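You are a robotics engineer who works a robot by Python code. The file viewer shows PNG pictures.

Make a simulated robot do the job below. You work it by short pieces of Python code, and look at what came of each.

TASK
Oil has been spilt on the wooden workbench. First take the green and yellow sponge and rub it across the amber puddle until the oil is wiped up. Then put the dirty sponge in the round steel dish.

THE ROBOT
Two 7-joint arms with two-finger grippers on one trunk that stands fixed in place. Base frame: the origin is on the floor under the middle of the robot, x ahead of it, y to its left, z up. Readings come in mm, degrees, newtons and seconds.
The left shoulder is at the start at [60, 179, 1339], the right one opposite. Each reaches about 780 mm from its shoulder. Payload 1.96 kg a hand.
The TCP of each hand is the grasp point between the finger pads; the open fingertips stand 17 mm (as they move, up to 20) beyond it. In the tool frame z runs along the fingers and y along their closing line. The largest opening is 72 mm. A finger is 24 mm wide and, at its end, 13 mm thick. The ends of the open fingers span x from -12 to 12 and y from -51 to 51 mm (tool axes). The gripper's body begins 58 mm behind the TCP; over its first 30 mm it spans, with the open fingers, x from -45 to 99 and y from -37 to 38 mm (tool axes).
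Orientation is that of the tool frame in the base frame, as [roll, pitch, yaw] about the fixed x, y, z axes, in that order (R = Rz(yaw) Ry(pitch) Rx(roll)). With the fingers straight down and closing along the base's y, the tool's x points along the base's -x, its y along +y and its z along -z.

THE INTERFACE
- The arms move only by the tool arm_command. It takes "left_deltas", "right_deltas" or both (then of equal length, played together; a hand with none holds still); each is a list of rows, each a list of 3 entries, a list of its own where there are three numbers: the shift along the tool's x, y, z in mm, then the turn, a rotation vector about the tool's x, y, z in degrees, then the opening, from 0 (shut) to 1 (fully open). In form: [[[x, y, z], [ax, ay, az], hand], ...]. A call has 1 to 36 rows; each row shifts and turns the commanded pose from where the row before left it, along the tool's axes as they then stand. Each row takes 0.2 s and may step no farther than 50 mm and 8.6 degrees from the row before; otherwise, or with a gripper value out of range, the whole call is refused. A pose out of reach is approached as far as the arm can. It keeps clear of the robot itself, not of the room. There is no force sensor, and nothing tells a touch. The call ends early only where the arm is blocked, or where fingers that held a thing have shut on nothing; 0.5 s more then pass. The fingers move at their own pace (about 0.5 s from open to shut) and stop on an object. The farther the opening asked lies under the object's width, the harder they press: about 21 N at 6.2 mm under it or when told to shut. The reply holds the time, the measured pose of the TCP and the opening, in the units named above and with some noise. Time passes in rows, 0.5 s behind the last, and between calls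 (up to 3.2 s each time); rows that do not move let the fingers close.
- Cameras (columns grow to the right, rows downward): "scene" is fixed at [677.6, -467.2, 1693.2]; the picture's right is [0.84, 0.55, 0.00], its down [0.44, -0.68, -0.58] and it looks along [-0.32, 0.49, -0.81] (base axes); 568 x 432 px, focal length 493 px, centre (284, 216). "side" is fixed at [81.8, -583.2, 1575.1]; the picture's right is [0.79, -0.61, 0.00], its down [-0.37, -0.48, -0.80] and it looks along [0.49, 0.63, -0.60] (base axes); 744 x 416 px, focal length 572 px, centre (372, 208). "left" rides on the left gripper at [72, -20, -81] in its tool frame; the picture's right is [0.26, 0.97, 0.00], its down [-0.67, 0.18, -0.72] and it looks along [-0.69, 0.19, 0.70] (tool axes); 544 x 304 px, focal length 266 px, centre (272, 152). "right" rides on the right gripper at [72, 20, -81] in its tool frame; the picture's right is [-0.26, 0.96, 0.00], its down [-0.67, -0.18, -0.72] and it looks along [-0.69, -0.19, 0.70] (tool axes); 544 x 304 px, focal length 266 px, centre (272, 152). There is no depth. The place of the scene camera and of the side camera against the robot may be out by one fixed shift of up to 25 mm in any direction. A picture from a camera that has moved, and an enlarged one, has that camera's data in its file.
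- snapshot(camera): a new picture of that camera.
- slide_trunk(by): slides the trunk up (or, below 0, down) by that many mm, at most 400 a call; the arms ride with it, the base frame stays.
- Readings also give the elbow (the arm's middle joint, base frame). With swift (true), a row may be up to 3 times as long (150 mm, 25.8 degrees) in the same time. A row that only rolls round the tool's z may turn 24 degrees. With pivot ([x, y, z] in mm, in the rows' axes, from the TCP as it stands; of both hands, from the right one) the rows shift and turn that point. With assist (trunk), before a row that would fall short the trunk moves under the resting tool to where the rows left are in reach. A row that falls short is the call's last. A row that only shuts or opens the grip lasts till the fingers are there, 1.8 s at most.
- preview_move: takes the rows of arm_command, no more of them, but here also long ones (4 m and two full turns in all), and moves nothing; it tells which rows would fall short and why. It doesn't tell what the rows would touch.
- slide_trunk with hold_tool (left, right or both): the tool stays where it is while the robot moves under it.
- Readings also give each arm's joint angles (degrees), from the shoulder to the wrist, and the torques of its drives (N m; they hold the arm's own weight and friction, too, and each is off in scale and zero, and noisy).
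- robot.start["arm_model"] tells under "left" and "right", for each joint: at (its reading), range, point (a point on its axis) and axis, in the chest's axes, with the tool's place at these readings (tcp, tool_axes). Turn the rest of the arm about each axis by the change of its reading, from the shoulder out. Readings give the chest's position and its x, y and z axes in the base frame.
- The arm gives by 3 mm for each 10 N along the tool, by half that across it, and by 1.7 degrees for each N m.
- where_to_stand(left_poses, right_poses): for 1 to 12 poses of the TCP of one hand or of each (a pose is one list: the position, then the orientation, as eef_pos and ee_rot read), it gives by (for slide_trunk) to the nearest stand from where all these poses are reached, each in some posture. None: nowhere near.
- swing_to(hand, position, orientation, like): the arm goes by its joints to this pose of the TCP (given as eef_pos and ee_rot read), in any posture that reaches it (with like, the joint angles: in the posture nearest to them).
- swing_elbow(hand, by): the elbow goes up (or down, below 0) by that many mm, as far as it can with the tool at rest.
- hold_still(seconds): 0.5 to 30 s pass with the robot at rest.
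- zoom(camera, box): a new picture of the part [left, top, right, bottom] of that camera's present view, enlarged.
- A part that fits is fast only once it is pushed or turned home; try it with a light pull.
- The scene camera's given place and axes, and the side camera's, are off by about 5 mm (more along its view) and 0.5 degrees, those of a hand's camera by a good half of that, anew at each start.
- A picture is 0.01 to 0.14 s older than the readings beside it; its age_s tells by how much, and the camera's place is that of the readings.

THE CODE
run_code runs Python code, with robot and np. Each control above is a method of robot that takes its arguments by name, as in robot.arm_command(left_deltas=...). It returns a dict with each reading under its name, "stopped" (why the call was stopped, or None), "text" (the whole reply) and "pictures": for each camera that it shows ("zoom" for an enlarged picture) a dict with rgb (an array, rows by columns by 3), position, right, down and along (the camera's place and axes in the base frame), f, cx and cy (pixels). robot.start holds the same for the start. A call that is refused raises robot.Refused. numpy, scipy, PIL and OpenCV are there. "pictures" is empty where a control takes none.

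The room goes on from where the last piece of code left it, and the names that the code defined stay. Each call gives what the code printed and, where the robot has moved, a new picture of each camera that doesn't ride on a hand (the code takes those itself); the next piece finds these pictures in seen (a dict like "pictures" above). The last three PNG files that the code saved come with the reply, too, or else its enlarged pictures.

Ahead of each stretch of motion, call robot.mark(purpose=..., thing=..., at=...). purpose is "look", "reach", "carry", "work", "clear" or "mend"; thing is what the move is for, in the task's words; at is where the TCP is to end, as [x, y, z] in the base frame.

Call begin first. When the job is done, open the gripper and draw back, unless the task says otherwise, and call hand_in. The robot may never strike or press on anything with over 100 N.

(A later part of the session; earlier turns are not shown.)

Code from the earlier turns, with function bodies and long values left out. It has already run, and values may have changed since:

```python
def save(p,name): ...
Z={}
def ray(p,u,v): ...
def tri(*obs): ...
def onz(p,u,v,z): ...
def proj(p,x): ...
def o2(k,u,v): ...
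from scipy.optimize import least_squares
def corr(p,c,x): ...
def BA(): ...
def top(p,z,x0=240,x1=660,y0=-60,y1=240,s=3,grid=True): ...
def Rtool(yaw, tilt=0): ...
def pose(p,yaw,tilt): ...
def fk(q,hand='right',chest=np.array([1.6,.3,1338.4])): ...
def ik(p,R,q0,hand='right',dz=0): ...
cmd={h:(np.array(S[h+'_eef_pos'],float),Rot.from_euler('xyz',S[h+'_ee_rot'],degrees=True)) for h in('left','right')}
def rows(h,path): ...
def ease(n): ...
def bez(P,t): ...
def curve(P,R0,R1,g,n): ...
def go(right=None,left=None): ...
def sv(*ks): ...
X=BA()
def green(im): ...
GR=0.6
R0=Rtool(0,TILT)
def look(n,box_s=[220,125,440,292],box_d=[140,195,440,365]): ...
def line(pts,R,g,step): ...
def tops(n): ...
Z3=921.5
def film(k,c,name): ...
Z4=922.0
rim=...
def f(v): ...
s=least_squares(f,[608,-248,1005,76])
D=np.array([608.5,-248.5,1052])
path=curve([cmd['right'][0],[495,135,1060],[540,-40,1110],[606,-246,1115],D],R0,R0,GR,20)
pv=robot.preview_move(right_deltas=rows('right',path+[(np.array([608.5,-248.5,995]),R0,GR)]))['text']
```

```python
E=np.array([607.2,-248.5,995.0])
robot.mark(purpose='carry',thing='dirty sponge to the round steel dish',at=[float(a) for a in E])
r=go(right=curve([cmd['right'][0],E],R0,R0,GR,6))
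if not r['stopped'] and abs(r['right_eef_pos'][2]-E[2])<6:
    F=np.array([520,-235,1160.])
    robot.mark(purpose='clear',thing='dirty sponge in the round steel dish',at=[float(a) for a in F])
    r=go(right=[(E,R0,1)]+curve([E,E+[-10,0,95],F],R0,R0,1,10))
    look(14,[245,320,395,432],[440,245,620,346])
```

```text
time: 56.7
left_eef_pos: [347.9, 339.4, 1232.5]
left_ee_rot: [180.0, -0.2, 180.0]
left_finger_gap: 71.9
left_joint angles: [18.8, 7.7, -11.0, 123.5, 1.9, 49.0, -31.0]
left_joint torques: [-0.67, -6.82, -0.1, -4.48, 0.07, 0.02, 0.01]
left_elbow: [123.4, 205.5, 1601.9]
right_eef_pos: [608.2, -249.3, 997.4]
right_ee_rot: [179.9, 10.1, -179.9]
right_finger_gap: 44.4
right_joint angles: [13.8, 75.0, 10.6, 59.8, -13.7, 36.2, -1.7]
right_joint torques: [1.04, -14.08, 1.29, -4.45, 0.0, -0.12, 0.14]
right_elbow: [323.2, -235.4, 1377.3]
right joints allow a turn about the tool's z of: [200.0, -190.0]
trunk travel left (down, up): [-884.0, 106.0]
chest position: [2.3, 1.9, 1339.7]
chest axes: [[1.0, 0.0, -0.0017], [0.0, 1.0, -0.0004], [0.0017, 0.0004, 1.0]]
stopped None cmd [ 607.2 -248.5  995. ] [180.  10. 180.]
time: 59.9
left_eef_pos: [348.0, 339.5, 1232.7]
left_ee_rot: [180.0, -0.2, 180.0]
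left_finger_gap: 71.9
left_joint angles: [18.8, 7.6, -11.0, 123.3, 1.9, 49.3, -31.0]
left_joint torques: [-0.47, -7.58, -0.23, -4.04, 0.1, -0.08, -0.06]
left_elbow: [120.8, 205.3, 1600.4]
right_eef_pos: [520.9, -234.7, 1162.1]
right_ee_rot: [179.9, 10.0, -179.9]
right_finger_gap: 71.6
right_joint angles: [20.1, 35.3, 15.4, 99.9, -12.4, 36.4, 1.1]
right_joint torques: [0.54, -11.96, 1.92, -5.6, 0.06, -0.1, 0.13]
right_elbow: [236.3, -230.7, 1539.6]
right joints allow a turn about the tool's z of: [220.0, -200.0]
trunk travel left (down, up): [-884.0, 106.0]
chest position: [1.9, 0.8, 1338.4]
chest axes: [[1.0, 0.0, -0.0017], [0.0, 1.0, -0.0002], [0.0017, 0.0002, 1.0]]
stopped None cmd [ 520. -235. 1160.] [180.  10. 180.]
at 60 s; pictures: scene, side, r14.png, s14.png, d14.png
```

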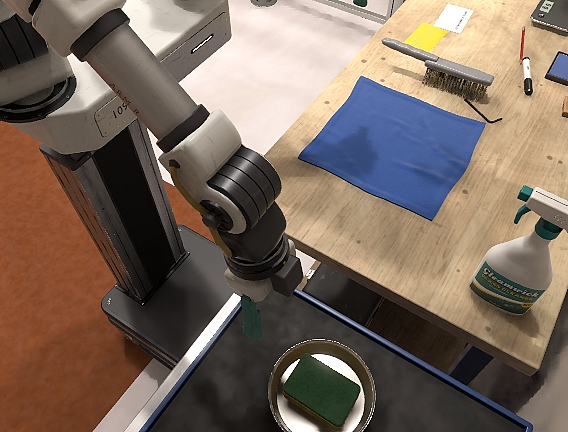

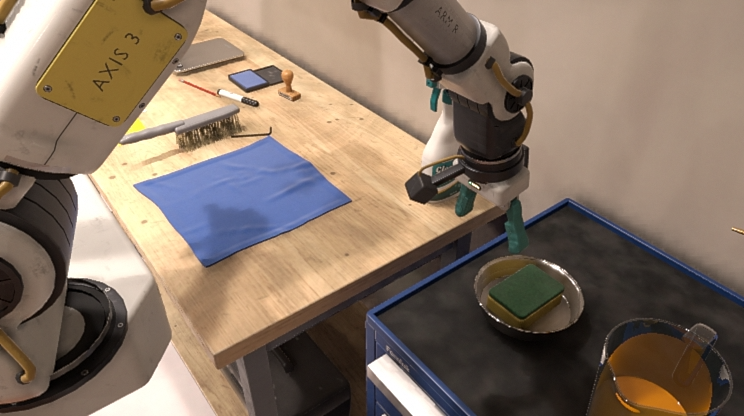

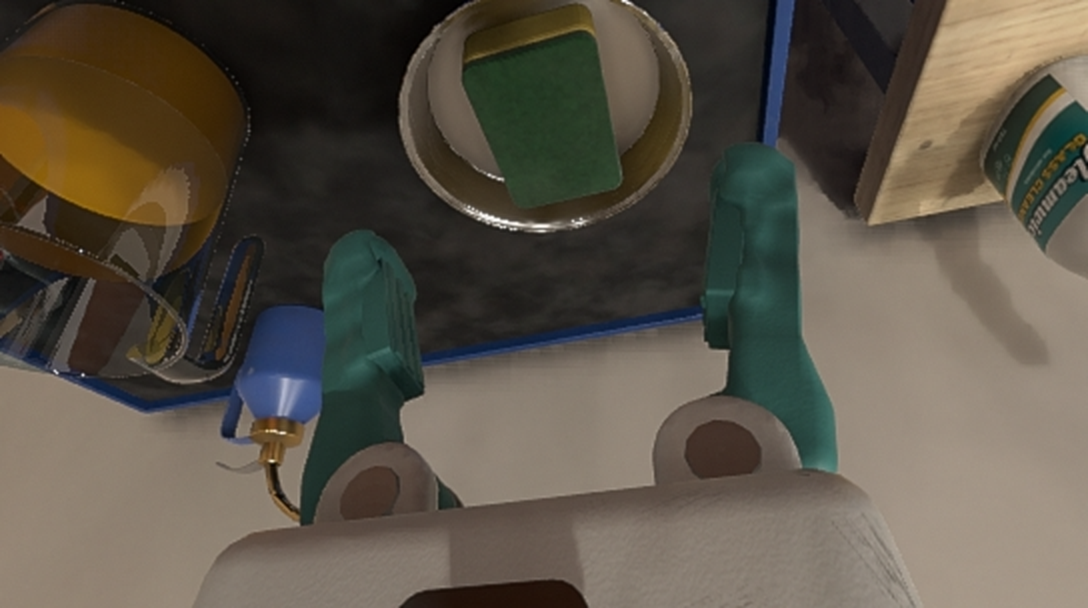

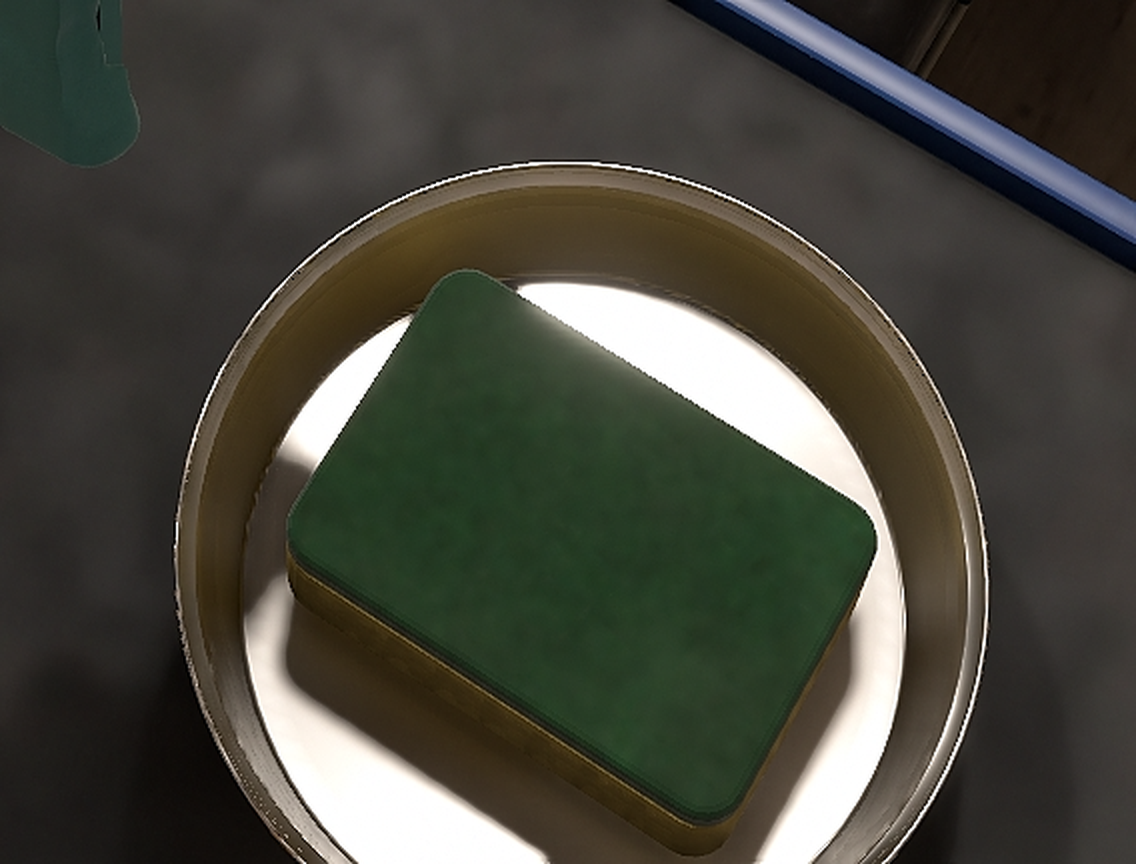

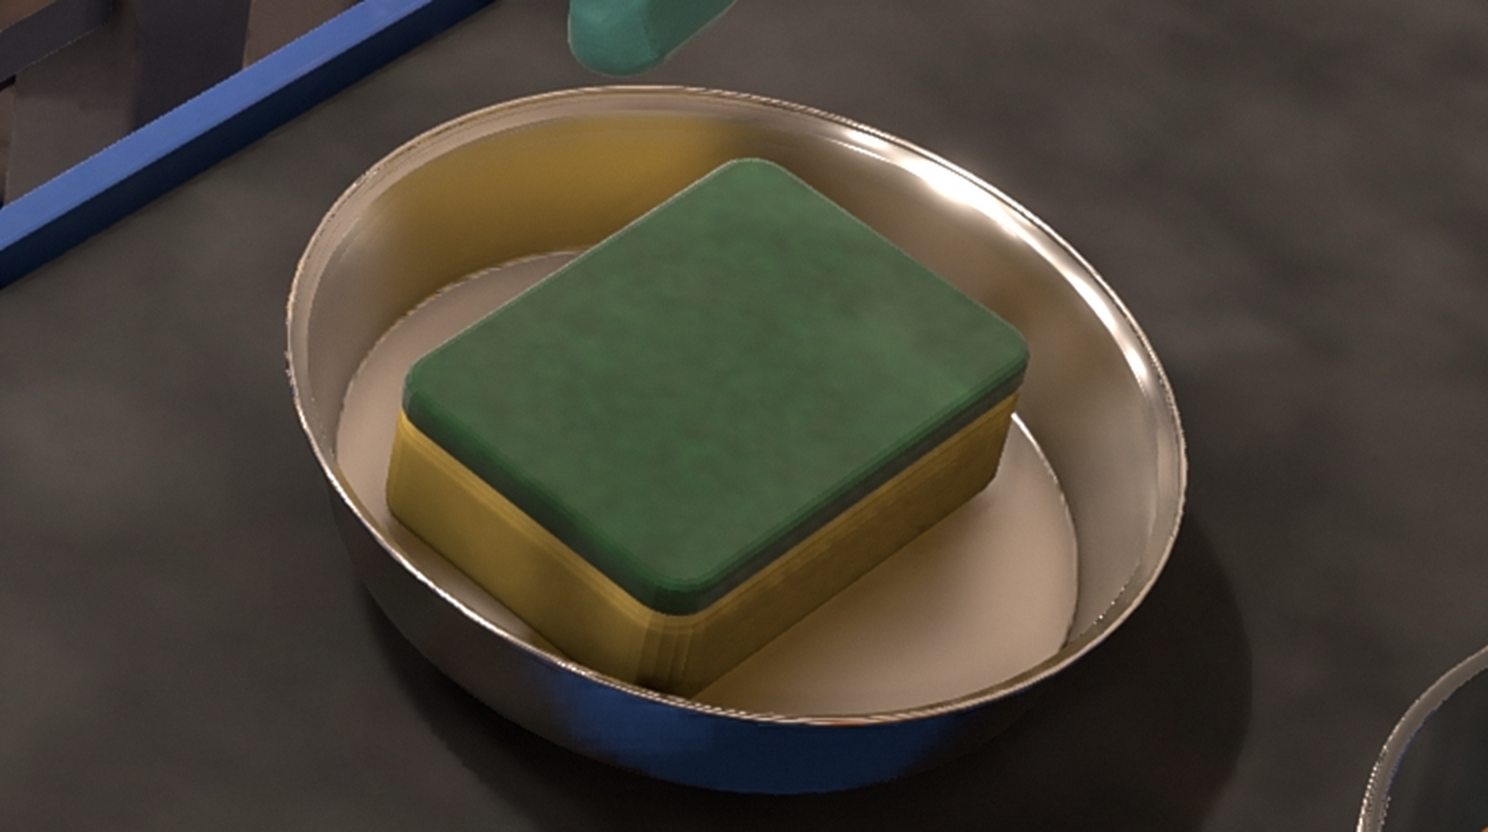

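Request:
hand_in()

```text
Handed in.
```

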